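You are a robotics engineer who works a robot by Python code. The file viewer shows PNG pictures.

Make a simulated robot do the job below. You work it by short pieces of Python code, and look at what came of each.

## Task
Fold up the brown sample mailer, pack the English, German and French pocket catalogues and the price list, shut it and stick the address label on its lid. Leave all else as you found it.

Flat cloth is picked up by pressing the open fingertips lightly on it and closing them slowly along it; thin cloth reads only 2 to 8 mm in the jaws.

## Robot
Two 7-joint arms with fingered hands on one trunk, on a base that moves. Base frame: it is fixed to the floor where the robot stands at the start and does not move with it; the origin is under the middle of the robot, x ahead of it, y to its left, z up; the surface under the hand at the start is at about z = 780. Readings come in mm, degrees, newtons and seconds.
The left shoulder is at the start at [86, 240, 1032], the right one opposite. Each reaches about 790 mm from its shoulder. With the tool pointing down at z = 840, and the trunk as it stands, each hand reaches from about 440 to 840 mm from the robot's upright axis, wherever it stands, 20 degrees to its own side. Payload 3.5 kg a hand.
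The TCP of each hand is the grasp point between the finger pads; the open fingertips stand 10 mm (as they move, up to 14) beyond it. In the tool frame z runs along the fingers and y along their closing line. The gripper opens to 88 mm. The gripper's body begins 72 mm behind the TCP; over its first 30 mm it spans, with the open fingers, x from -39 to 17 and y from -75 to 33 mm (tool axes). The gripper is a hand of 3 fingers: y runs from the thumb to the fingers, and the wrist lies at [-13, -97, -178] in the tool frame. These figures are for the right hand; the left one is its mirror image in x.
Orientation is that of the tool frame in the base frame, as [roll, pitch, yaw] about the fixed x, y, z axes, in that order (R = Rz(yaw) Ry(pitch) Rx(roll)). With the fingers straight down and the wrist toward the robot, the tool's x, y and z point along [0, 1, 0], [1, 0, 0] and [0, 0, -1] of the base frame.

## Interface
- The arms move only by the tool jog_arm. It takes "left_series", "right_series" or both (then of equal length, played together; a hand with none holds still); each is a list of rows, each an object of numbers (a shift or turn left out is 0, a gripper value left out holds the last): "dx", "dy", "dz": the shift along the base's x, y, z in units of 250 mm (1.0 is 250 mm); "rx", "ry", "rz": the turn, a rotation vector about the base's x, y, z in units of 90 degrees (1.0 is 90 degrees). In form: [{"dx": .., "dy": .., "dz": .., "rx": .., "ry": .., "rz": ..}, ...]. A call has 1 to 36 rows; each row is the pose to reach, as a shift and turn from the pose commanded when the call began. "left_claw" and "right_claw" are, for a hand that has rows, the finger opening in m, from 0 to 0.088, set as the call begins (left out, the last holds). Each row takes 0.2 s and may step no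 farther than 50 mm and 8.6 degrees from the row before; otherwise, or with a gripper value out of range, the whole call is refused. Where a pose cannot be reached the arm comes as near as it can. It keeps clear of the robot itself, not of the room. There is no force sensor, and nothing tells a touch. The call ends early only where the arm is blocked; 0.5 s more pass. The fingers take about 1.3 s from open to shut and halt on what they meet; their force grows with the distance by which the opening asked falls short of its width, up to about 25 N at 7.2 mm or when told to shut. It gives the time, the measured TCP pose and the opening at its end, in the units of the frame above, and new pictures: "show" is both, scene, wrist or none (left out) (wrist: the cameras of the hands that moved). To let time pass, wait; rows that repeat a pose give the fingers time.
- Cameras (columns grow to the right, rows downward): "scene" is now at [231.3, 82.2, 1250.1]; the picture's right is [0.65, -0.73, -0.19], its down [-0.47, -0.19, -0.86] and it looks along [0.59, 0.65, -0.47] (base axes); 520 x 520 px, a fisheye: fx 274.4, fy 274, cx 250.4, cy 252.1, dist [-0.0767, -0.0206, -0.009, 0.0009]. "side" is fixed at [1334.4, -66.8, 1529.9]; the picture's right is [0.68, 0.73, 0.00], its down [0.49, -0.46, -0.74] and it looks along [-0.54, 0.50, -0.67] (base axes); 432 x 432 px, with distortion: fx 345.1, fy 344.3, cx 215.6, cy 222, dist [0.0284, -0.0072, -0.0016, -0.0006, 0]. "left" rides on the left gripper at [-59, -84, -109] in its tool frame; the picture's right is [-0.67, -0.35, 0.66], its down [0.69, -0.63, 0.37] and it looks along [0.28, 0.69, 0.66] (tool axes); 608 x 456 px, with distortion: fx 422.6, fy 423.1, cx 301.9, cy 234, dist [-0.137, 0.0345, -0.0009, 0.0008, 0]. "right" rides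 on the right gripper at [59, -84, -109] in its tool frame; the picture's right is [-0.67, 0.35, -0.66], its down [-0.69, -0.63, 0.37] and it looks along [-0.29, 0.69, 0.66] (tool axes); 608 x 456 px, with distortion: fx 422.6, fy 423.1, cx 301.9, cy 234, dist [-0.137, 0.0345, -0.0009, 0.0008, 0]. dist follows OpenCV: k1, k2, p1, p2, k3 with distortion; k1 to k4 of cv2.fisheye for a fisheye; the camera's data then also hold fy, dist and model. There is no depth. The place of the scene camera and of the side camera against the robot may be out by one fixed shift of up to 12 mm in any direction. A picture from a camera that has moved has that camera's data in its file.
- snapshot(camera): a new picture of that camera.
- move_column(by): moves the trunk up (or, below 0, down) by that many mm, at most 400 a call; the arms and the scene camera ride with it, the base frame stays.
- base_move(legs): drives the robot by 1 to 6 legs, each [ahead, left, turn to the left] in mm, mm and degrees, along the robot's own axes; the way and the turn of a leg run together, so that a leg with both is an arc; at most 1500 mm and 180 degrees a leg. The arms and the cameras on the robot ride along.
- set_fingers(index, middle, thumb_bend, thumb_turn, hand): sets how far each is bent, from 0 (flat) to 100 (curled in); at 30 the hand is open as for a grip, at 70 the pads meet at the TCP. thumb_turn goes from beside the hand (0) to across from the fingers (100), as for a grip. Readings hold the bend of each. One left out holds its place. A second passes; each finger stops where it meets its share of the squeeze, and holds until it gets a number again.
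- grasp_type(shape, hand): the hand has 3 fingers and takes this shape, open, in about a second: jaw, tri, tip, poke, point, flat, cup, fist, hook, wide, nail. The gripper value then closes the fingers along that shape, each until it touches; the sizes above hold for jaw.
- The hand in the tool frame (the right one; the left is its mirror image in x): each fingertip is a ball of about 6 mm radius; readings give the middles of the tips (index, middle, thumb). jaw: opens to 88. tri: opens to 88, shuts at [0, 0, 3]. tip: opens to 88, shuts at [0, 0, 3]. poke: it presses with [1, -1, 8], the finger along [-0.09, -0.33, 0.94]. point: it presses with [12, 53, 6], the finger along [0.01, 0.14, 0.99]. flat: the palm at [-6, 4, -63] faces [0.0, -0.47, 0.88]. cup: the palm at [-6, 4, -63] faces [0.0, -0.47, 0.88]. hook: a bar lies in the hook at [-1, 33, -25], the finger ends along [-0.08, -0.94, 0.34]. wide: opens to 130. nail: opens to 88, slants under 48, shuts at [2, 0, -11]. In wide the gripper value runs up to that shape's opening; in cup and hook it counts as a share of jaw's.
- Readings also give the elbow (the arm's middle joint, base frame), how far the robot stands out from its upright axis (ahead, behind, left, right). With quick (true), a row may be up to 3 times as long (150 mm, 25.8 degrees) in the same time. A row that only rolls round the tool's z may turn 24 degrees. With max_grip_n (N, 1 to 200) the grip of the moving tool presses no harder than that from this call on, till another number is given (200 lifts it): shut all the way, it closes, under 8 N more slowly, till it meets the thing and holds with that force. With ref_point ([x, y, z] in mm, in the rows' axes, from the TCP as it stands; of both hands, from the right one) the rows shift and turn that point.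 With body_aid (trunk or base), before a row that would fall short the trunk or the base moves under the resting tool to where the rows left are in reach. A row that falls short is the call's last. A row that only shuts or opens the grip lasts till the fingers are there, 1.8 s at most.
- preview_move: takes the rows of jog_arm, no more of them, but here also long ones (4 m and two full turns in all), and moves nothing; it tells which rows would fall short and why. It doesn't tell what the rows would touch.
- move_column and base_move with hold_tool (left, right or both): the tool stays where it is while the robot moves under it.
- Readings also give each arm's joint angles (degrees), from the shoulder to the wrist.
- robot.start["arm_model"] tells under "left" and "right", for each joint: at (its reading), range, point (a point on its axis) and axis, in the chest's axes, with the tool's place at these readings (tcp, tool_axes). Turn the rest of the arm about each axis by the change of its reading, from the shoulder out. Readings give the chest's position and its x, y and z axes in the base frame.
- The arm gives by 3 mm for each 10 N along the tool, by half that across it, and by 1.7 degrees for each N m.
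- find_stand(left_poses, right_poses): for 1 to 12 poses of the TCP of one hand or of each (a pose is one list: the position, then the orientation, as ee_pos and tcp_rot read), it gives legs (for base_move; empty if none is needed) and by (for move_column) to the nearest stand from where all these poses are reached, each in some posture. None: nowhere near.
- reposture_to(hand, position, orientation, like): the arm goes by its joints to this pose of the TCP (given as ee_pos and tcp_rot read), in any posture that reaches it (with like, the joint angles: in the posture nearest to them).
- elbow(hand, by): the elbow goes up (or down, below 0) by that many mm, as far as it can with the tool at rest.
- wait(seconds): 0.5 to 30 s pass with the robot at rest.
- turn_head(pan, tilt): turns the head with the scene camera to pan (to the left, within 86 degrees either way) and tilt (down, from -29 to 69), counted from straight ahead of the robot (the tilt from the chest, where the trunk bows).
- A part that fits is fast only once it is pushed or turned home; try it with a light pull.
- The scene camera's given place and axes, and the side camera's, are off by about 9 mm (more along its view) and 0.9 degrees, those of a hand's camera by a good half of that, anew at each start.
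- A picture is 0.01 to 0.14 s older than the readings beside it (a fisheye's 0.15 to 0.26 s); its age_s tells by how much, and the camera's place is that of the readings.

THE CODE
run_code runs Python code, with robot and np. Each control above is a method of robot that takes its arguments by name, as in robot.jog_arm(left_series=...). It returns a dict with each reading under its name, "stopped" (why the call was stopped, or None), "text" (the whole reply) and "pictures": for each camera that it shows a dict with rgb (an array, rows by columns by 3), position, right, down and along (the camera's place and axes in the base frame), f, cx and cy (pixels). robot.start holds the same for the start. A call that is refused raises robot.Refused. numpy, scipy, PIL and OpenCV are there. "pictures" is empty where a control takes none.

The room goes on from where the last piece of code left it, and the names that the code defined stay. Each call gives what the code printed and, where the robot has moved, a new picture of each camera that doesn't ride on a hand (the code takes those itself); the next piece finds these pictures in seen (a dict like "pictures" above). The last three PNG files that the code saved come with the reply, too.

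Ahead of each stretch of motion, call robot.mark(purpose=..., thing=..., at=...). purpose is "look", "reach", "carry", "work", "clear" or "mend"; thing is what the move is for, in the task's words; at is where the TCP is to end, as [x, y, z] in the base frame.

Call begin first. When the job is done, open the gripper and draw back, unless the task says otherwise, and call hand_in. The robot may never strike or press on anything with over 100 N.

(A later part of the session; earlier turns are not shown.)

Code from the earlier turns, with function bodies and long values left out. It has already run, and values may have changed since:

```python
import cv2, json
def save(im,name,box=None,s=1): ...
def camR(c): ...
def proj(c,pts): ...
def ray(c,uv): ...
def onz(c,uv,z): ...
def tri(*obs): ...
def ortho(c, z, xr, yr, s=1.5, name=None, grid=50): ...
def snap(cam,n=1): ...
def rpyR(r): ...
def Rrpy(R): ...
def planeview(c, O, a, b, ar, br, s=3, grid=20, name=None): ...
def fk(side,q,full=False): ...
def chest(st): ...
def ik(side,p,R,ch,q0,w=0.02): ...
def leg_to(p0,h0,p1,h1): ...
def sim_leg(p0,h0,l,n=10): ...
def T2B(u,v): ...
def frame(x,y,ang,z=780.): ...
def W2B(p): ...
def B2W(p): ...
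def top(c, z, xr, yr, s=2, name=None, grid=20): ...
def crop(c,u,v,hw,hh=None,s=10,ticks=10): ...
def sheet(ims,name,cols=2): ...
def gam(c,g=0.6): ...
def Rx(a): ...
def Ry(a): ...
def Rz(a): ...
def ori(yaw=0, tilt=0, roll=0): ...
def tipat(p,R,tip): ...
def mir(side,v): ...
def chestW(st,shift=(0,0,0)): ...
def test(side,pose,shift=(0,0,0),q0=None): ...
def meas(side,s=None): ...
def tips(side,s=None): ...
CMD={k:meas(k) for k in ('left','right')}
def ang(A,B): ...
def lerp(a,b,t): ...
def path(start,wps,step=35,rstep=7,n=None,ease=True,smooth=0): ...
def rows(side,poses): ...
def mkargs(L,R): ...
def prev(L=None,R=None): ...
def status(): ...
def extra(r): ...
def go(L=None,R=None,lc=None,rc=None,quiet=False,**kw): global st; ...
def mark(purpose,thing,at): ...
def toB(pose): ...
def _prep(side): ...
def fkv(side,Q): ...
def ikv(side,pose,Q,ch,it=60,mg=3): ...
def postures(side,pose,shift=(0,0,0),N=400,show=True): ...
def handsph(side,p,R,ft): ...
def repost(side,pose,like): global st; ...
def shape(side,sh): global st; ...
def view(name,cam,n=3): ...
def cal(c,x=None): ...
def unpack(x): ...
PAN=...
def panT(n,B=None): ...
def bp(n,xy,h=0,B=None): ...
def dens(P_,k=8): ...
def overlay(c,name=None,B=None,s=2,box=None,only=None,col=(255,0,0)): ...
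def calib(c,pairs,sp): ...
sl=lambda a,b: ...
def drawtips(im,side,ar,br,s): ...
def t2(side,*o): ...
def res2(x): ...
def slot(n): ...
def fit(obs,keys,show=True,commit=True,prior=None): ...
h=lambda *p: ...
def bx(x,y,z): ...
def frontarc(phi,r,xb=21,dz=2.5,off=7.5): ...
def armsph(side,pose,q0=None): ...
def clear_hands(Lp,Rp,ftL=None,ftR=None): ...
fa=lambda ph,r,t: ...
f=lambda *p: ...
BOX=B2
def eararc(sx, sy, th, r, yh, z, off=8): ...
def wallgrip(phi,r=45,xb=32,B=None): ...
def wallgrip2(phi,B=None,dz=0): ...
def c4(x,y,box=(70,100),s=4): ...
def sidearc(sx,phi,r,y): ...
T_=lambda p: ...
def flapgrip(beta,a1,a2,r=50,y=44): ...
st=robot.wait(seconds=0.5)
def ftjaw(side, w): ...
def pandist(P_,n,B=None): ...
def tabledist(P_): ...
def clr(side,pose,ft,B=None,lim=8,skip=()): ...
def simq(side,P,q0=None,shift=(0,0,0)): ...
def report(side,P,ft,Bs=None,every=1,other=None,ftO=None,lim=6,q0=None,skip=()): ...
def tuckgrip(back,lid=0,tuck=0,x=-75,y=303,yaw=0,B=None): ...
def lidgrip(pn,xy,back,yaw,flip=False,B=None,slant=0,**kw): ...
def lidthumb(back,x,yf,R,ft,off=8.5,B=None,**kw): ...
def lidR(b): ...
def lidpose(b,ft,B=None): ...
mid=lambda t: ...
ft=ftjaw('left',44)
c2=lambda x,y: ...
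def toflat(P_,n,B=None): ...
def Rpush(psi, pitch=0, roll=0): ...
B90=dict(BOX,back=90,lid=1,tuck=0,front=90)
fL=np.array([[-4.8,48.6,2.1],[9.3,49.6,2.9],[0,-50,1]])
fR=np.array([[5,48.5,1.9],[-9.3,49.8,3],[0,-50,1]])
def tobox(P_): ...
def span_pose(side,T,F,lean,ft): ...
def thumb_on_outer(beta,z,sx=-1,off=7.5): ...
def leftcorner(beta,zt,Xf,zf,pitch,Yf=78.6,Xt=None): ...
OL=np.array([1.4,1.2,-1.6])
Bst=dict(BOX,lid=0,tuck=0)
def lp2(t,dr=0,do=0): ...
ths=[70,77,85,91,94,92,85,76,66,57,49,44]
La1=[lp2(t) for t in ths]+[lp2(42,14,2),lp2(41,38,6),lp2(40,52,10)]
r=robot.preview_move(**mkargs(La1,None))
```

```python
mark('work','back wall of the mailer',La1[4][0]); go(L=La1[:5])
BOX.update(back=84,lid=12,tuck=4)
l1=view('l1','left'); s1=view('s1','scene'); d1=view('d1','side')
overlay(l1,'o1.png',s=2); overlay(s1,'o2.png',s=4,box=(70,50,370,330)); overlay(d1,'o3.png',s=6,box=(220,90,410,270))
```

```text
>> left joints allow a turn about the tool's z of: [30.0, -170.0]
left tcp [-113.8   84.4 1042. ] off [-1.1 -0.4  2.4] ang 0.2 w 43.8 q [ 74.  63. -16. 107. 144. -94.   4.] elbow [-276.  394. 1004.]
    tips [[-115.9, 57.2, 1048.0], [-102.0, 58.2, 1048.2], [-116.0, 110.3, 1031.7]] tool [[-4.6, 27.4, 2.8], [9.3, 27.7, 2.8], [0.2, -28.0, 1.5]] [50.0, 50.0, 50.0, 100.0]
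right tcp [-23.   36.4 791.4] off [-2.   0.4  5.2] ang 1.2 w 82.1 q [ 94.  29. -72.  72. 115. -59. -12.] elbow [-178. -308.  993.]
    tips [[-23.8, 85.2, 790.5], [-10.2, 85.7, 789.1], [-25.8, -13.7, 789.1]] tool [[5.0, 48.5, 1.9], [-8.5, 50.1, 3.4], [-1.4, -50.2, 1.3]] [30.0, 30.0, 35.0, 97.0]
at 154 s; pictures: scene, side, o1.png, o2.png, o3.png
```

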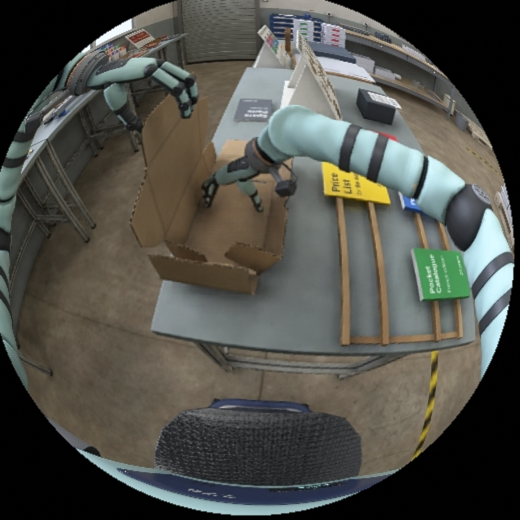

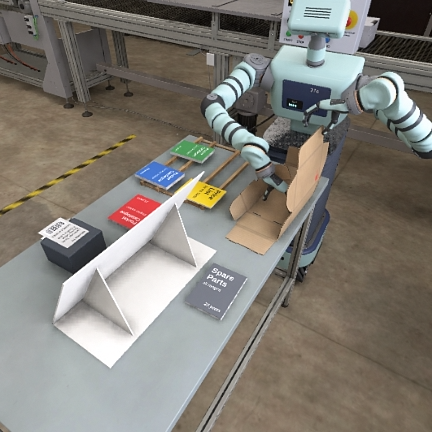

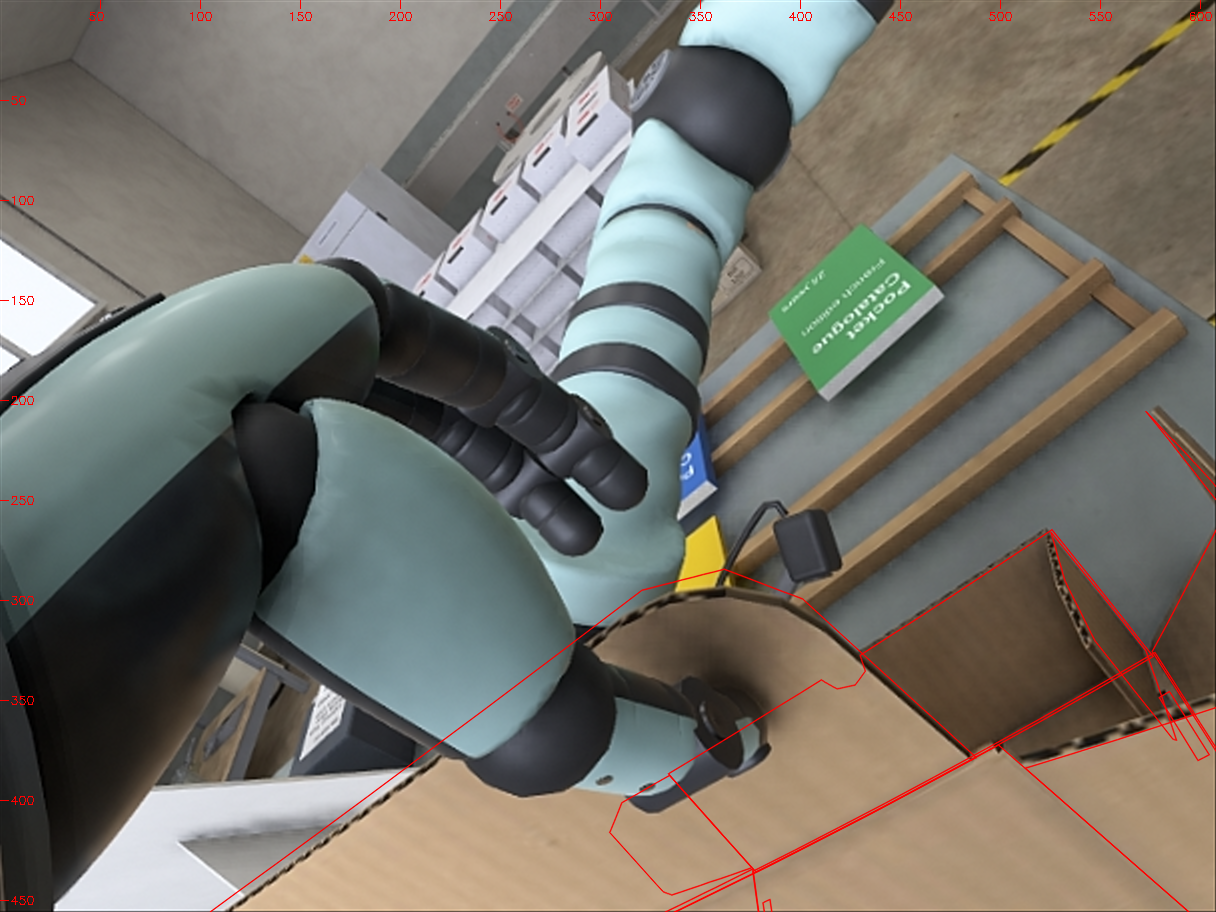

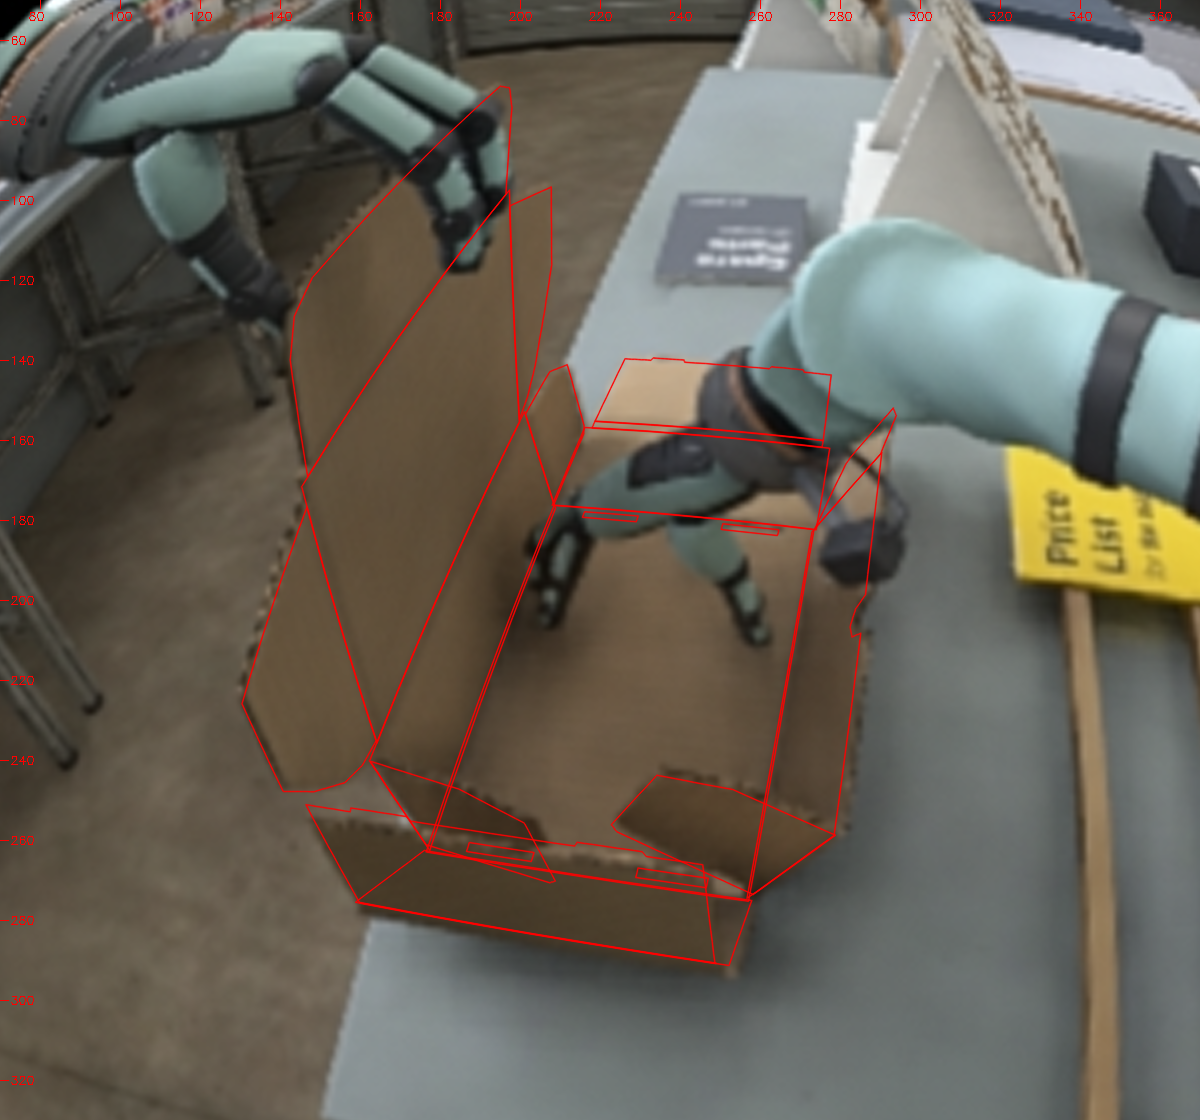

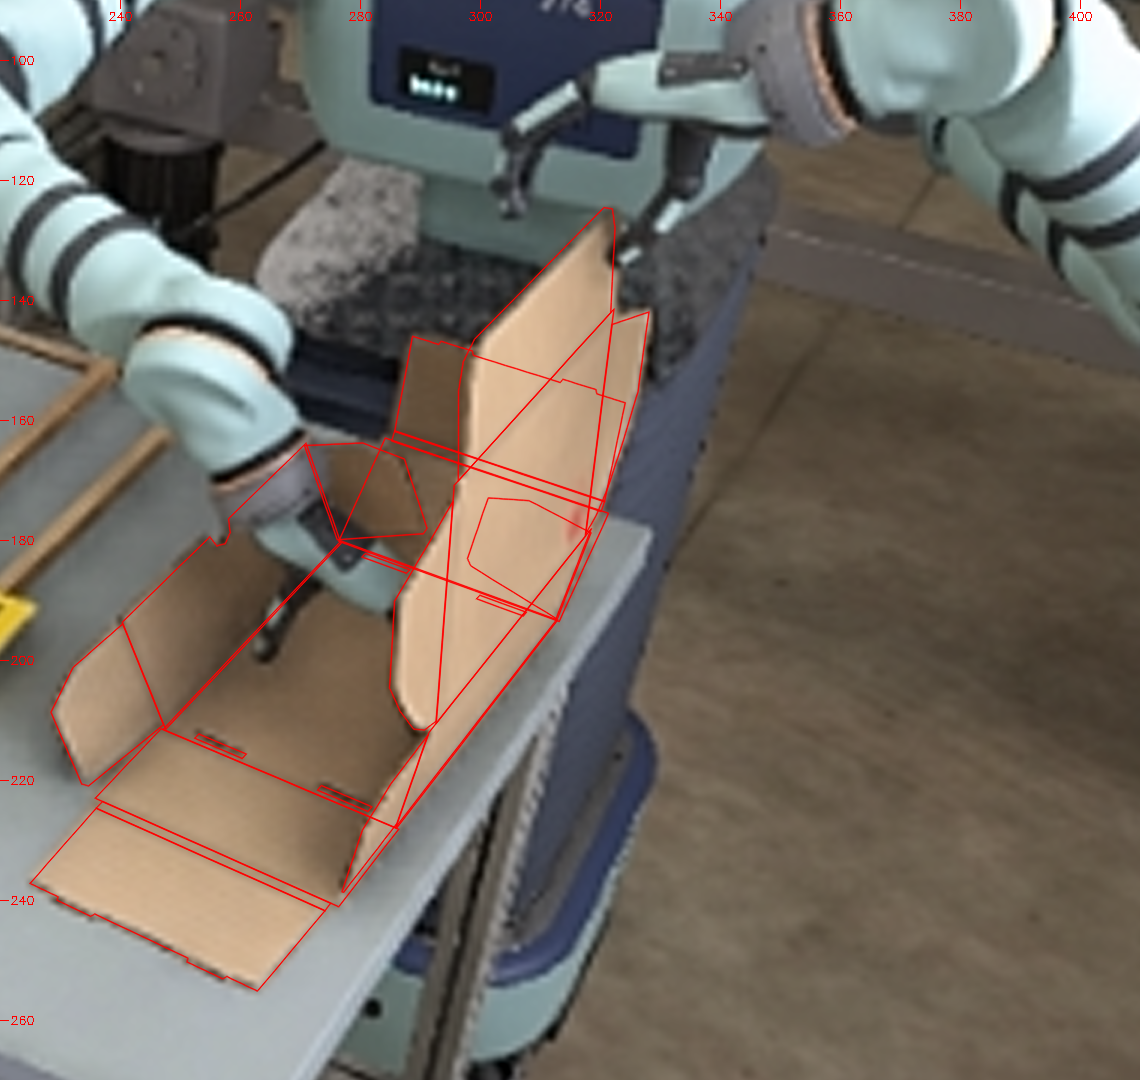

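```python
def lp3(t,dr,do,R):
    p=lidthumb(t,-76,320+dr,R,ft,off=8.5+do,B=Bst); return (p[0]+OL,p[1])
La2=[lp2(t) for t in (91,84,75,65,56,48,43)]+[lp3(41,14,3,ori(-68,34)),lp3(40,36,7,ori(-63,33)),lp3(39,50,12,ori(-60,33))]
report('left',La2,ft,dict(Bst,back=37,lid=2),every=3)
r=robot.preview_move(**mkargs(La2,None)); print(r['text'][:200])
if r['text'].startswith('every'):
    mark('clear','lid of the mailer',La2[-1][0]); go(L=La2)
    BOX.update(back=37,lid=2,tuck=0)
    s1=view('s1','scene'); d1=view('d1','side')
    overlay(s1,'o2.png',s=4,box=(20,60,320,340)); overlay(d1,'o3.png',s=6,box=(220,90,410,270))
```

```text
0 [-112.   98. 1040.] [] hands 123.0 [ 72.  64. -15. 105. 147. -96.   2.] err 0
3 [-103.  206. 1013.] [] hands 195.0 [  58.   72.   -6.   95.  159. -106.  -11.] err 0
6 [-94. 287. 960.] ['tuck:t_tip:-0'] hands 227.0 [  34.   66.   13.   89.  160. -100.  -27.] err 0
9 [-86. 344. 969.] [] hands 278.0 [ 28.  70.  21.  87. 153. -94. -25.] err 0
every row is in reach
left fingertips at the last pose, as now bent (base frame): [[1080.0, 853.0, 984.0], [1090.0, 844.0, 984.0], [1116.0, 885.0, 954.0]]
  >> left joints allow a turn about the tool's z of: [20.0, -190.0]
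left tcp [-87.9 345.7 969.3] off [-1.6  1.4  0.1] ang 0.4 w 44.1 q [ 27.  69.  23.  89. 152. -95. -24.] elbow [-421.  459.  934.]
    tips [[-79.5, 322.2, 982.0], [-67.4, 329.0, 982.1], [-99.7, 366.1, 951.8]] tool [[-4.6, 27.4, 2.8], [9.3, 27.7, 2.8], [0.1, -29.3, 1.7]] [50.0, 50.0, 50.0, 100.0]
right tcp [-23.1  36.7 791. ] off [-2.1  0.7  4.8] ang 1.0 w 87.1 q [ 94.  28. -73.  71. 115. -60. -13.] elbow [-178. -308.  993.]
    tips [[-23.8, 85.4, 789.9], [-10.3, 85.9, 788.5], [-26.1, -13.4, 788.8]] tool [[5.0, 48.5, 1.9], [-8.5, 50.1, 3.4], [-1.4, -50.2, 1.3]] [30.0, 30.0, 30.0, 97.0]
at 157 s; pictures: scene, side, o2.png, o3.png
```

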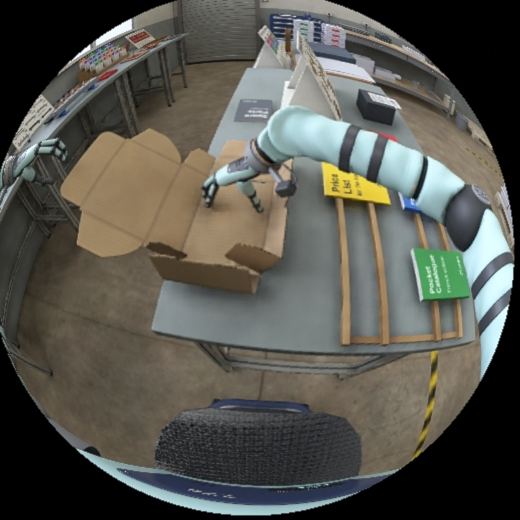

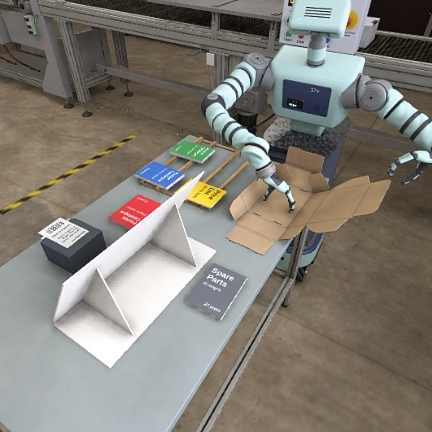

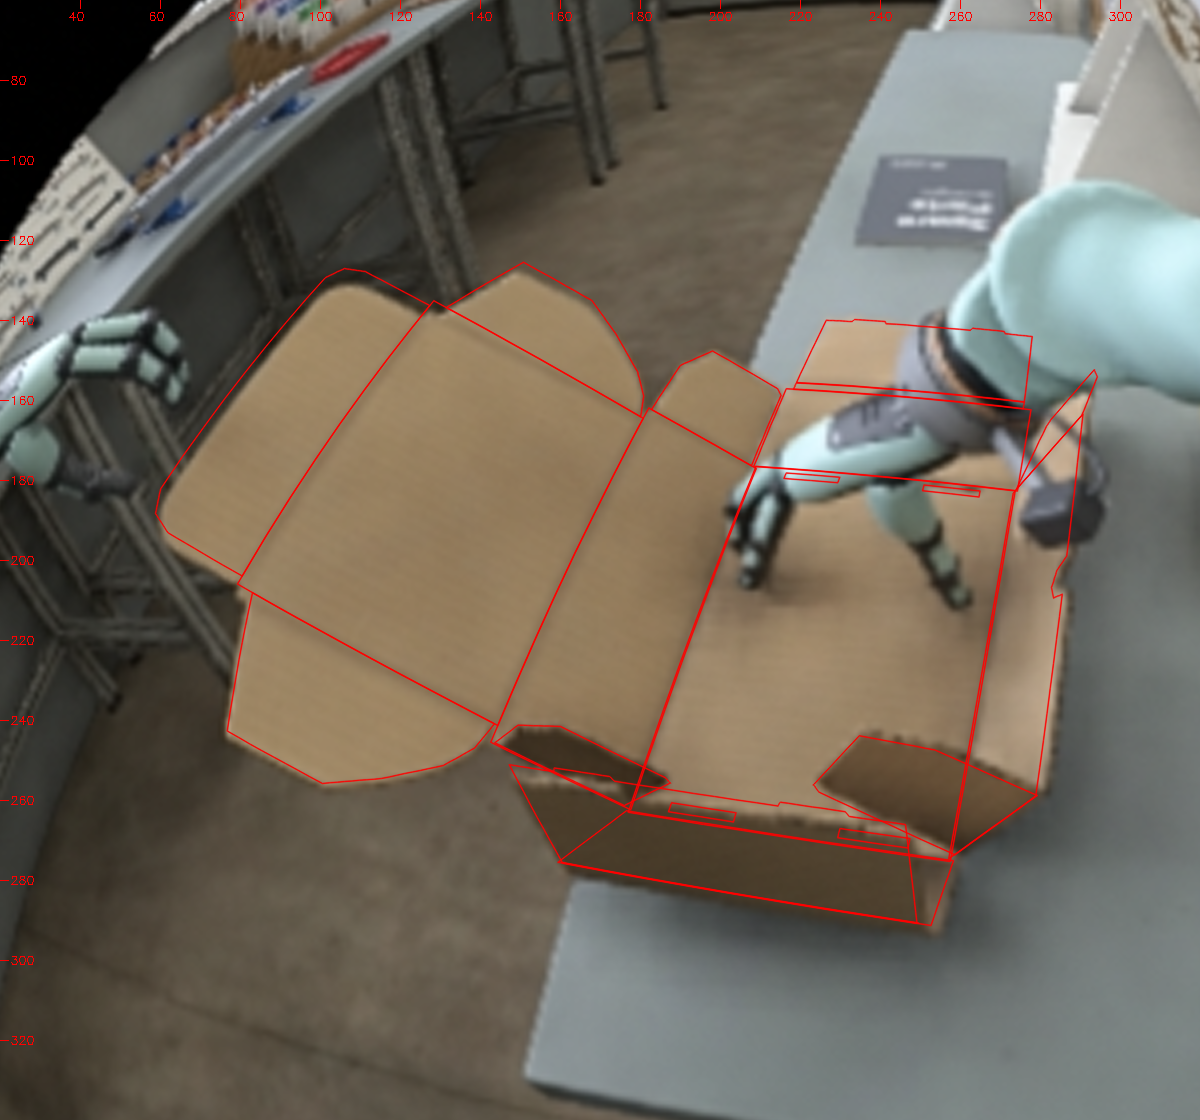

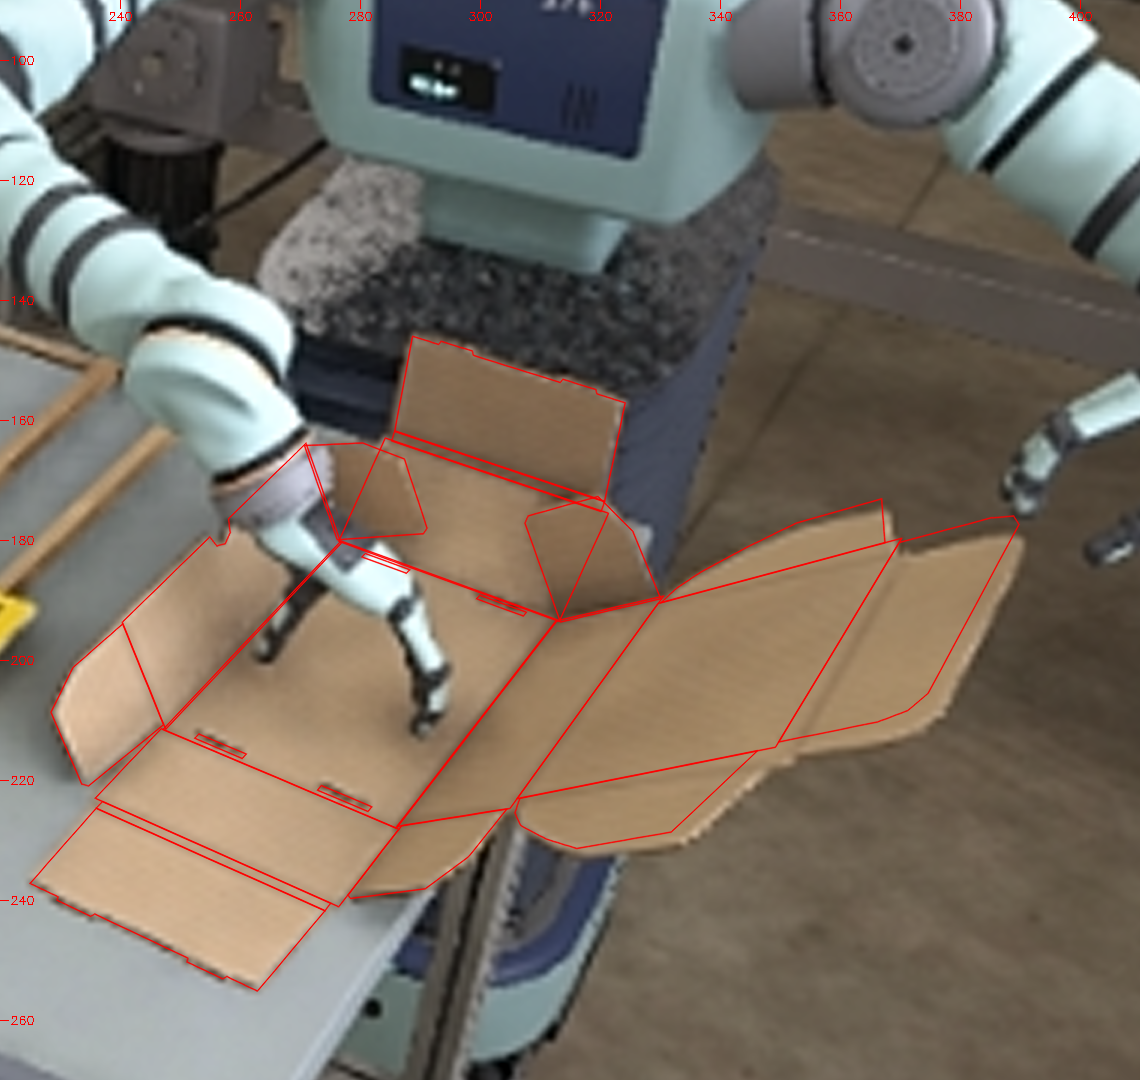

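```python
c3=lambda x,y:(220+x/6,90+y/6)
fit([(s1,('lid',(-99.5,280.8)),c2(236,592)),(s1,('dF',(160,252)),c2(519,273)),(s1,('dN',(-160,252)),c2(226,735)),(s1,('back',(-108.2,141.3)),c2(490,745)),
     (d1,('dN',(-160,252)),c3(887,511)),(d1,('lid',(-99.5,280.8)),c3(905,553)),(d1,('dF',(160,252)),c3(684,843)),(d1,('ebF',(174.7,124)),c3(432,890))],['back','lid'])
fit([(s1,('outN',(-179.7,-72.5)),c2(937,933)),(s1,('outN',(-179.7,72.5)),c2(562,868)),(s1,('inN',(-254.2,66)),c2(518,785)),(d1,('inN',(-254.2,66)),c3(627,403))],['outN','inN'])
BOX.update(ebN=80)
def com(B=None):
    M=0;S=0
    for n in PAN:
        poly=np.array(PAN[n][3],np.float32); m=cv2.moments(poly); a=abs(m['m00']); S=S+a*tobox(bp(n,(m['m10']/m['m00'],m['m01']/m['m00']),0,B)); M+=a
    return S/M,M
print(com())
def leftpush(phi,zf,zt,gap=0,Xf=-41.5,pitch=8,B=None):
    B=dict(B or BOX,back=phi); Xt=Xf-np.sqrt(99.1**2-(zf-zt)**2); lo,hi=60,260
    for _ in range(25):
        Y=(lo+hi)/2; pose=span_pose('left',(Xt,Y,zt),(Xf,Y,zf),(0,-np.cos(np.radians(pitch)),-np.sin(np.radians(pitch))),fL)
        t=pose[0]+fL[:2]@pose[1].T; d=[]
        for tt in t:
            q=toflat(tt,'back',B); q=q if q[1]<141.3 else toflat(tt,'lid',B); d.append(-q[2]-2-6)
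        if min(d)>gap: hi=Y
        else: lo=Y
    return pose
Lpre=leftpush(BOX['back'],55,25,gap=4); print(tobox(Lpre[0]),clr('left',Lpre,fL,BOX,15))
c0=CMD['left']; mid=lambda t:lerp(c0,Lpre,t)[1]
Lin=path(c0,[(bx(-84,318,120),mid(0.35),30),(bx(-86,270,68),mid(0.85),32),(Lpre[0]+Rz(BOX['a'])@[0,45,0],Lpre[1],32),(Lpre[0],Lpre[1],20)],smooth=0.8)
Lin=[(p+OL*min(1,i/6),R) for i,(p,R) in enumerate(Lin)]
report('left',Lin,[ftjaw('left',min(88,44+14*i)) for i in range(len(Lin))],BOX,lim=15)
r=robot.preview_move(**mkargs(Lin,None)); print(r['text'][:200])
```

```text
{'back': 34.4, 'lid': 2.3} resid [[0.0, 0.3], [-0.1, -0.6], [0.2, 0.6], [-0.3, -0.1], [-0.1, -0.1], [0.4, -0.1], [-1.0, 0.4], [-0.8, 0.4]]
{'outN': 40.8, 'inN': 25.9} resid [[-1.9, 0.5], [-1.0, 0.8], [-2.7, -1.1], [-0.1, 0.1]]
(array([ 5.2, 63.8, 42.7]), 169406.2196392822)
[-88.8 180.3  41.4] ['lid:i_tip:4']
0 [-89. 347. 960.] [] hands 278.0 [ 27.  68.  22.  86. 153. -96. -23.] err 0
1 [-94. 353. 942.] ['tuck:m_tip:10'] hands 274.0 [ 25.  67.  21.  84. 156. -96. -22.] err 0
2 [-99. 358. 924.] ['tuck:m_tip:-4'] hands 271.0 [ 23.  65.  20.  81. 159. -97. -20.] err 0
3 [-104.  362.  907.] ['tuck:i_tip:-3'] hands 269.0 [ 23.  62.  21.  79. 161. -98. -17.] err 0
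4 [-107.  359.  894.] ['tuck:i4:4'] hands 264.0 [ 22.  59.  21.  78. 161. -99. -12.] err 0
5 [-107.  350.  884.] ['tuck:i4:11'] hands 255.0 [ 22.  56.  21.  78. 161. -98.  -9.] err 0
6 [-108.  342.  874.] [] hands 246.0 [ 21.  54.  21.  78. 161. -96.  -5.] err 0
7 [-109.  333.  864.] [] hands 237.0 [ 20.  51.  20.  79. 161. -94.  -2.] err 0
8 [-110.  323.  855.] [] hands 227.0 [ 18.  49.  19.  80. 161. -91.   1.] err 0
9 [-113.  306.  842.] [] hands 211.0 [ 16.  46.  18.  82. 160. -87.   3.] err 0
10 [-116.  282.  828.] [] hands 187.0 [ 14.  42.  16.  86. 158. -81.   5.] err 0
11 [-118.  259.  822.] [] hands 165.0 [ 13.  40.  15.  89. 155. -77.   5.] err 0
12 [-120.  239.  822.] ['lid:i_tip:12'] hands 146.0 [ 12.  38.  14.  93. 152. -74.   5.] err 0
13 [-121.  229.  822.] ['lid:i_tip:6'] hands 137.0 [ 12.  38.  13.  95. 150. -72.   5.] err 0
every row is in reach
left fingertips at the last pose, as now bent (base frame): [[983.0, 842.0, 837.0], [986.0, 838.0, 824.0], [972.0, 894.0, 814.0]]
at 157 s; pictures: scene, side
```

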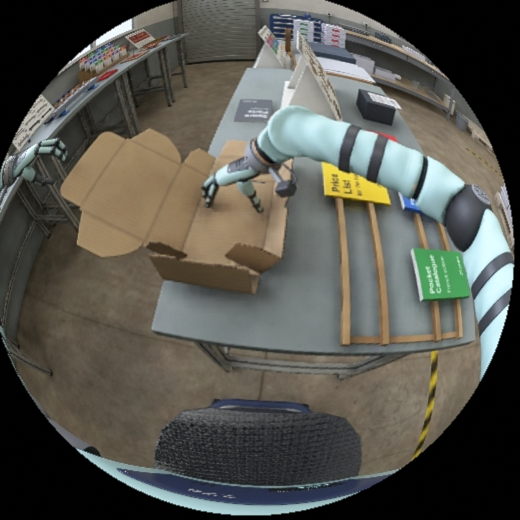

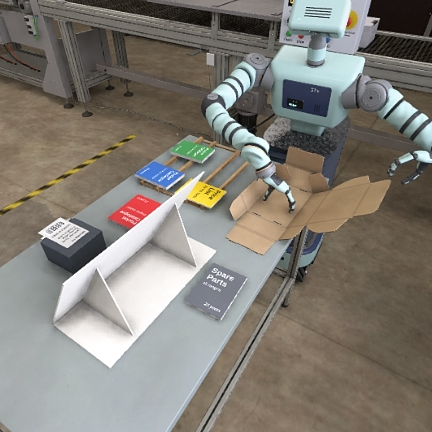

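```python
Lin=path(c0,[(bx(-104,332,150),mid(0.15),28),(bx(-112,330,100),mid(0.45),30),(bx(-100,280,60),mid(0.9),32),(Lpre[0]+Rz(BOX['a'])@[0,45,0],Lpre[1],32),(Lpre[0],Lpre[1],20)],smooth=0.8)
Lin=[(p+OL*min(1,i/6),R) for i,(p,R) in enumerate(Lin)]
report('left',Lin,[ftjaw('left',min(88,44+14*i)) for i in range(len(Lin))],BOX,lim=15)
r=robot.preview_move(**mkargs(Lin,None)); print(r['text'][:200])
```

```text
0 [-94. 352. 962.] [] hands 283.0 [ 26.  68.  23.  87. 154. -96. -24.] err 0
1 [-111.  367.  946.] [] hands 291.0 [ 22.  68.  25.  85. 158. -98. -23.] err 0
2 [-123.  378.  931.] ['tuck:i_tip:9'] hands 295.0 [  18.   67.   26.   83.  161. -100.  -23.] err 0
3 [-128.  380.  915.] ['tuck:i_tip:5'] hands 292.0 [  19.   62.   28.   81.  161. -104.  -16.] err 0
4 [-130.  380.  900.] ['tuck:i_tip:12'] hands 288.0 [  20.   58.   29.   79.  161. -107.  -11.] err 0
5 [-131.  379.  886.] [] hands 285.0 [  20.   55.   30.   77.  161. -109.   -6.] err 0
6 [-131.  372.  875.] [] hands 278.0 [  20.   52.   29.   76.  161. -108.   -3.] err 0
7 [-129.  362.  867.] [] hands 268.0 [  20.   50.   28.   77.  161. -105.    0.] err 0
8 [-128.  352.  859.] [] hands 258.0 [  19.   48.   27.   77.  161. -102.    3.] err 0
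9 [-126.  342.  851.] [] hands 248.0 [ 18.  46.  25.  78. 160. -99.   5.] err 0
10 [-124.  329.  843.] [] hands 235.0 [ 17.  44.  24.  79. 160. -95.   8.] err 0
11 [-121.  307.  833.] [] hands 213.0 [ 16.  41.  23.  82. 157. -91.   9.] err 0
12 [-119.  280.  825.] [] hands 186.0 [ 15.  37.  21.  86. 153. -85.  10.] err 0
13 [-119.  258.  822.] [] hands 164.0 [ 14.  35.  20.  90. 150. -82.  10.] err 0
14 [-120.  239.  822.] ['lid:i_tip:12'] hands 146.0 [ 13.  33.  18.  93. 147. -79.  10.] err 0
15 [-121.  229.  822.] ['lid:i_tip:6'] hands 137.0 [ 13.  32.  18.  95. 146. -78.  10.] err 0
every row is in reach
left fingertips at the last pose, as now bent (base frame): [[983.0, 842.0, 837.0], [986.0, 838.0, 824.0], [972.0, 894.0, 814.0]]
at 157 s; pictures: scene, side
```

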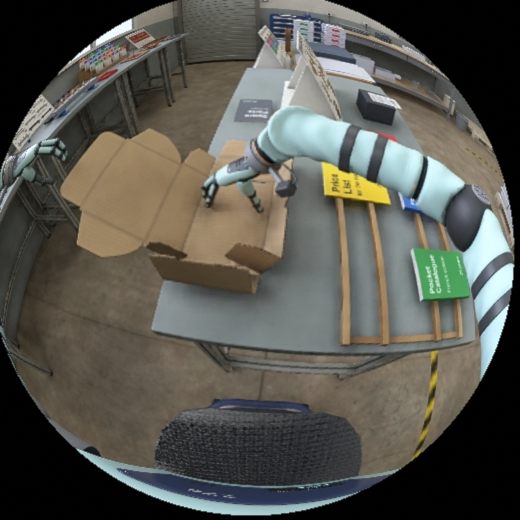

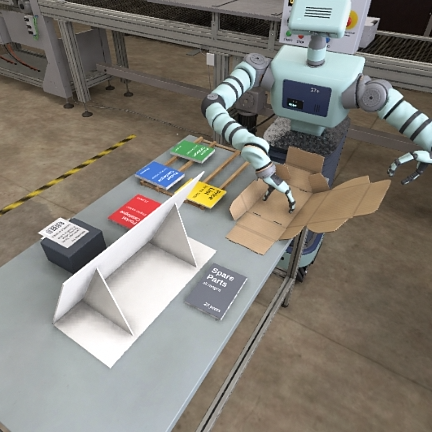

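```python
Lin=path(c0,[(bx(-104,338,150),mid(0.15),28),(bx(-112,335,100),mid(0.45),30),(bx(-100,280,60),mid(0.9),32),(Lpre[0]+Rz(BOX['a'])@[0,45,0],Lpre[1],32),(Lpre[0],Lpre[1],20)],smooth=0.8)
Lin=[(p+OL*min(1,i/6),R) for i,(p,R) in enumerate(Lin)]
mark('reach','back wall of the mailer',Lin[-1][0]); go(L=Lin,lc=88)
l1=view('l1','left'); d1=view('d1','side')
overlay(l1,'o1.png',s=2); overlay(d1,'o3.png',s=6,box=(220,90,410,270))
print(tobox(tips('left')).round(1))
```

```text
>> left joints allow a turn about the tool's z of: [40.0, -130.0]
left tcp [-121.8  226.5  823.7] off [-1.1 -2.6  1.5] ang 0.3 w 82.6 q [ 14.  28.  22.  97. 141. -82.  16.] elbow [-479.  329.  763.]
    tips [[-76.7, 221.2, 844.2], [-70.9, 221.3, 830.8], [-169.4, 228.0, 807.5]] tool [[-5.0, 49.5, 2.0], [9.5, 50.7, 3.4], [-0.2, -50.3, 1.3]] [30.0, 30.0, 34.0, 98.0]
right tcp [-22.9  36.7 791.6] off [-1.9  0.7  5.4] ang 1.2 w 87.8 q [ 94.  28. -72.  71. 115. -59. -13.] elbow [-175. -305.  994.]
    tips [[-23.6, 85.5, 790.7], [-10.0, 85.9, 789.3], [-28.3, -13.9, 789.2]] tool [[5.0, 48.5, 1.9], [-8.5, 50.1, 3.4], [1.0, -50.9, 1.3]] [30.0, 30.0, 30.0, 97.0]
[[ -43.   177.1   61.8]
 [ -37.1  177.7   48.4]
 [-135.9  176.8   25.1]]
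at 160 s; pictures: scene, side, o1.png, o3.png
```

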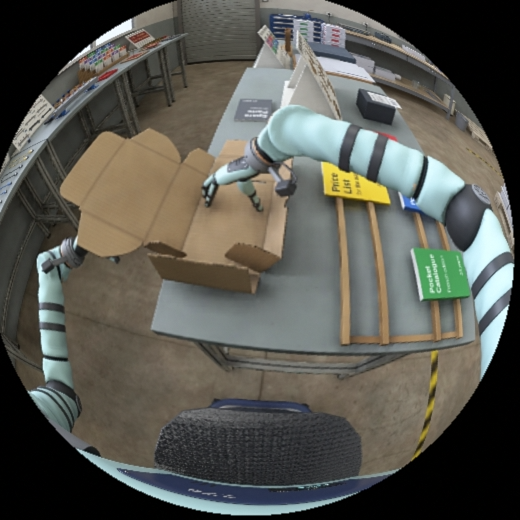

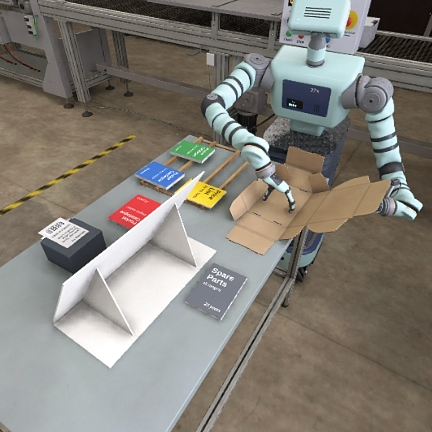

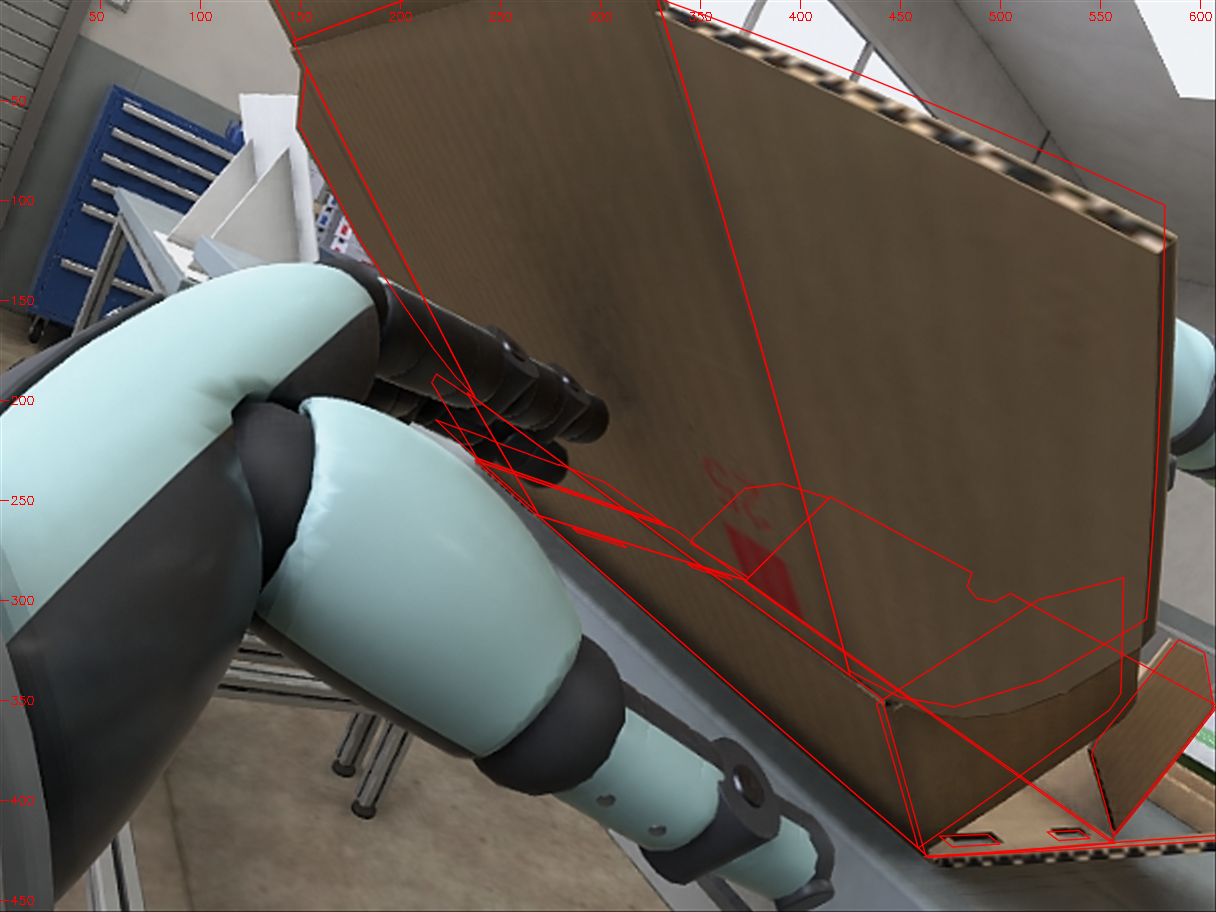

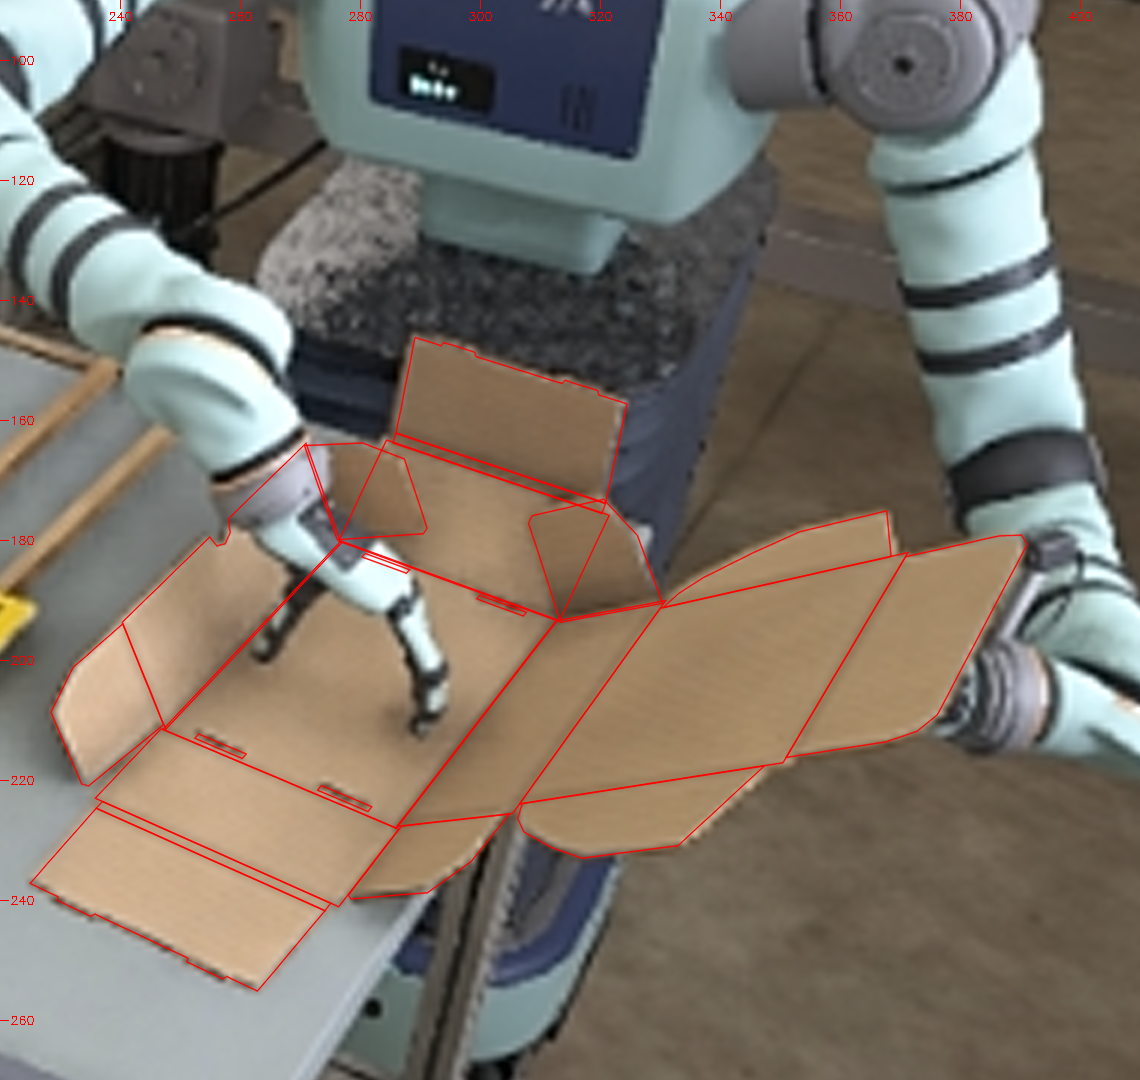

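```python
def rightpose(T,Fx,Fz,lx=0.0,ft=None):
    ft=fR if ft is None else ft; S=np.linalg.norm((ft[0]+ft[1])/2-ft[2])
    Fy=T[1]+np.sqrt(S**2-(Fx-T[0])**2-(Fz-T[2])**2); u=np.array([Fx-T[0],Fy-T[1],Fz-T[2]])/S
    z=np.array([0,0,-1.]); z=z-u*(z@u); z/=np.linalg.norm(z); z=z+[lx,0,0]
    return span_pose('right',T,(Fx,Fy,Fz),z,ft)
def thumbtouch(Tx,Tz,Fx,Fz,phi,lx=0.0,gap=0):
    B=dict(BOX,front=phi); lo,hi=-140,-70
    for _ in range(20):
        Y=(lo+hi)/2; pose=rightpose((Tx,Y,Tz),Fx,Fz,lx); c,r=handsph('right',*pose,fR)
        c=np.array([c[-1]+(c[-2]-c[-1])*k for k in (0,.33,.66,1)]+[c[-3],(c[-3]+c[-2])/2]); r=np.array([6.5,7,7.5,8,9,8.5])
        q=toflat(c,'front',B); inside=(q[:,2]>-1)&(q[:,1]>-140.5)
        d=(pandist(c,'front',B)-r).min()
        if inside.any() or d<gap: hi=Y
        else: lo=Y
    return pose
def armclear(side,qs,shift=(0,0,0)):
    o=[]
    for q,e,el in qs:
        p,R,Ps,As=fkv(side,np.array([q])); ch=chestW(st,shift); Ps=Ps@ch[1].T+ch[0]; e_,w=Ps[0,3],Ps[0,5]
        c=np.array([e_+(w-e_)*t for t in np.linspace(0,1,8)]); r=np.array([58,54,50,46,44,44,46.,48])
        o.append((tabledist(c-[0,0,27])-r).min())
    return np.array(o).round()
BR=dict(BOX,front=91,back=88,outN=89,ebN=89,efN=94)
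keys=[thumbtouch(-40,46,-20,124,62,gap=7),thumbtouch(-40,50,-20,128,91),thumbtouch(-40,55,-62,133,91),thumbtouch(-40,54,-63,105,91),thumbtouch(-40,50,-62,79,91)]
for k in keys: print(tobox(k[0]).round(),tobox(k[0]+fR@k[1].T).round().tolist())
for dz in (0,60,100):
    c0=(CMD['right'][0]+[0,0,dz],CMD['right'][1])
    P=path(c0,[(bx(0,-30,105),lerp(c0,keys[0],0.4)[1]),(keys[0][0]+[0,0,35],keys[0][1])]+keys)
    qs=simq('right',P,shift=(0,0,dz)); ac=armclear('right',qs,(0,0,dz))
    print('dz',dz,len(P),'arm clearance',ac.min())
    for i in range(0,len(P),3): print('   ',qs[i][0].round(),'%.0f'%qs[i][1],qs[i][2].round(),ac[i])
```

```text
[-31. -84.  86.] [[-27.0, -53.0, 124.0], [-13.0, -56.0, 124.0], [-40.0, -113.0, 46.0]]
[-31. -50.  90.] [[-27.0, -19.0, 128.0], [-13.0, -21.0, 128.0], [-40.0, -78.0, 50.0]]
[-52. -51.  95.] [[-68.0, -24.0, 133.0], [-56.0, -17.0, 133.0], [-40.0, -78.0, 55.0]]
[-52. -38.  81.] [[-70.0, 1.0, 105.0], [-56.0, 7.0, 105.0], [-40.0, -78.0, 54.0]]
[-52. -32.  66.] [[-69.0, 12.0, 79.0], [-55.0, 17.0, 79.0], [-40.0, -78.0, 50.0]]
dz 0 22 arm clearance 16.0
    [ 94.  31. -72.  75. 114. -57. -11.] 0 [-176. -319.  996.] 119.0
    [ 89.  48. -65. 100. 101. -38.  -1.] 0 [-198. -410. 1006.] 140.0
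    [ 70.  55. -56. 115.  74. -17.   7.] 0 [-246. -470.  951.] 85.0
    [ 55.  49. -49. 115.  60.  -8.   4.] 0 [-282. -468.  882.] 16.0
    [ 94.  56. -95. 104.  45.  32.  17.] 0 [-210. -440. 1030.] 51.0
    [ 104.   47. -107.   87.   18.   63.   31.] 0 [-188. -389. 1058.] 53.0
    [ 116.   45. -116.   92.   20.   47.   44.] 0 [-188. -365. 1115.] 101.0
    [ 129.   38. -126.   93.   21.   36.   57.] 0 [-195. -314. 1165.] 133.0
dz 60 22 arm clearance 46.0
    [ 93.  30. -72.  74. 113. -57. -12.] 0 [-177. -318. 1050.] 170.0
    [ 82.  45. -67.  98.  96. -34.  -7.] 0 [-204. -407. 1029.] 160.0
    [ 64.  52. -59. 110.  78. -11.  -8.] 0 [-257. -465.  978.] 108.0
    [ 58.  51. -63. 109.  71.   8. -16.] 0 [-275. -467.  950.] 46.0
    [ 88.  51. -97.  97.  42.  38.  12.] 0 [-208. -427. 1054.] 51.0
    [  98.   42. -109.   80.   17.   67.   25.] 0 [-184. -375. 1079.] 53.0
    [ 109.   41. -116.   87.   21.   47.   37.] 0 [-179. -355. 1133.] 101.0
    [ 121.   35. -126.   90.   24.   33.   50.] 0 [-180. -308. 1181.] 133.0
dz 100 22 arm clearance 33.0
    [ 92.  30. -72.  74. 112. -56. -13.] 0 [-177. -318. 1087.] 203.0
    [ 78.  43. -68.  95.  94. -31. -12.] 0 [-209. -403. 1045.] 160.0
    [ 61.  50. -61. 106.  94.  -8. -30.] 0 [-264. -460.  999.] 108.0
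    [ 38.  34. -38. 102. 113. -20. -64.] 0 [-345. -424.  893.] 37.0
    [ 44.  29. -35.  91. 133. -47. -69.] 0 [-316. -394.  898.] 36.0
    [ 55.  26. -37.  73. 153. -77. -68.] 0 [-270. -364.  925.] 53.0
    [ 62.  31. -47.  82. 135. -64. -56.] 0 [-246. -378.  958.] 93.0
    [ 71.  34. -59.  86. 119. -58. -37.] 0 [-218. -372. 1000.] 133.0
at 160 s; pictures: none, as the robot has not moved
```

```python
keys=[thumbtouch(-44,46,-20,96,62,gap=7),thumbtouch(-44,50,-20,100,91),thumbtouch(-44,56,-34,131,91),thumbtouch(-44,56,-56,134,91),thumbtouch(-44,54,-59,105,91),thumbtouch(-44,50,-58,79,91)]
for k in keys: print(tobox(k[0]).round(),tobox(k[0]+fR@k[1].T).round().tolist())
for dz in (0,60,100):
    c0=(CMD['right'][0]+[0,0,dz],CMD['right'][1])
    P=path(c0,[(bx(0,-30,105),lerp(c0,keys[0],0.4)[1]),(keys[0][0]+[0,0,35],keys[0][1])]+keys)
    qs=simq('right',P,shift=(0,0,dz)); ac=armclear('right',qs,(0,0,dz))
    print('dz',dz,len(P),'arm clearance',ac.min())
    for i in range(0,len(P),2): print('   ',qs[i][0].round(),'%.0f'%qs[i][1],qs[i][2].round(),ac[i])
```

```text
[-33. -74.  73.] [[-27.0, -31.0, 96.0], [-13.0, -33.0, 96.0], [-44.0, -114.0, 46.0]]
[-33. -37.  77.] [[-27.0, 5.0, 100.0], [-13.0, 3.0, 100.0], [-44.0, -78.0, 50.0]]
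[-40. -47.  95.] [[-41.0, -14.0, 131.0], [-27.0, -14.0, 131.0], [-44.0, -78.0, 56.0]]
[-51. -49.  96.] [[-63.0, -20.0, 134.0], [-49.0, -15.0, 134.0], [-44.0, -78.0, 56.0]]
[-52. -37.  81.] [[-66.0, 4.0, 105.0], [-52.0, 8.0, 105.0], [-44.0, -78.0, 54.0]]
[-52. -31.  66.] [[-65.0, 14.0, 79.0], [-51.0, 18.0, 79.0], [-44.0, -78.0, 50.0]]
dz 0 20 arm clearance 56.0
    [ 94.  30. -72.  74. 114. -59. -11.] 0 [-175. -315.  999.] 122.0
    [ 95.  41. -70.  90. 110. -52.  -2.] 0 [-182. -368. 1025.] 160.0
    [ 90.  52. -67. 106.  96. -38.   8.] 0 [-204. -427. 1018.] 153.0
    [ 78.  57. -63. 116.  73. -26.  19.] 0 [-234. -467.  982.] 117.0
    [ 76.  50. -62. 112.  67. -26.  21.] 0 [-224. -439.  954.] 89.0
    [ 85.  56. -81. 111.  72.   9.   1.] 0 [-221. -453. 1002.] 71.0
    [ 100.   55. -102.  103.   45.   37.   18.] 0 [-203. -427. 1055.] 59.0
    [ 107.   50. -110.   95.   31.   50.   28.] 0 [-193. -400. 1077.] 65.0
    [ 118.   47. -117.   97.   32.   39.   38.] 0 [-192. -372. 1122.] 101.0
    [ 128.   40. -126.   97.   32.   32.   50.] 0 [-196. -327. 1165.] 128.0
dz 60 19 arm clearance 56.0
    [ 93.  31. -72.  76. 113. -56. -11.] 0 [-177. -322. 1054.] 174.0
    [ 88.  45. -70.  97.  98. -40.  -0.] 0 [-195. -397. 1053.] 178.0
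    [ 76.  53. -66. 111.  75. -26.  12.] 0 [-230. -453. 1022.] 146.0
    [ 68.  49. -64. 109.  64. -23.  14.] 0 [-241. -445.  981.] 104.0
    [ 73.  50. -73. 107.  70.  -3.   0.] 0 [-232. -444. 1000.] 86.0
    [ 88.  52. -96. 102.  53.  31.   6.] 0 [-209. -432. 1057.] 61.0
    [  96.   47. -107.   91.   32.   52.   19.] 0 [-192. -399. 1082.] 56.0
    [ 104.   45. -113.   91.   31.   45.   27.] 0 [-184. -379. 1116.] 84.0
    [ 114.   41. -120.   93.   33.   34.   37.] 0 [-180. -346. 1158.] 116.0
    [ 122.   35. -127.   93.   35.   28.   46.] 0 [-182. -309. 1188.] 133.0
dz 100 19 arm clearance 56.0
    [ 92.  31. -73.  75. 112. -56. -11.] 0 [-178. -321. 1088.] 204.0
    [ 84.  43. -72.  95.  95. -37.  -4.] 0 [-199. -394. 1068.] 178.0
    [ 71.  51. -66. 108.  73. -23.   7.] 0 [-237. -449. 1036.] 146.0
    [ 64.  46. -65. 105.  65. -20.   7.] 0 [-250. -440.  998.] 104.0
    [ 75.  48. -81. 102.  71.   6.  -6.] 0 [-227. -434. 1038.] 86.0
    [ 85.  48. -98.  96.  50.  35.   3.] 0 [-208. -420. 1075.] 61.0
    [  92.   43. -109.   85.   30.   56.   15.] 0 [-191. -387. 1095.] 56.0
    [ 100.   41. -114.   86.   30.   48.   23.] 0 [-182. -369. 1128.] 84.0
    [ 109.   38. -120.   89.   34.   35.   33.] 0 [-176. -340. 1167.] 116.0
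    [ 116.   33. -126.   90.   36.   27.   41.] 0 [-175. -305. 1195.] 133.0
at 160 s; pictures: none, as the robot has not moved
```

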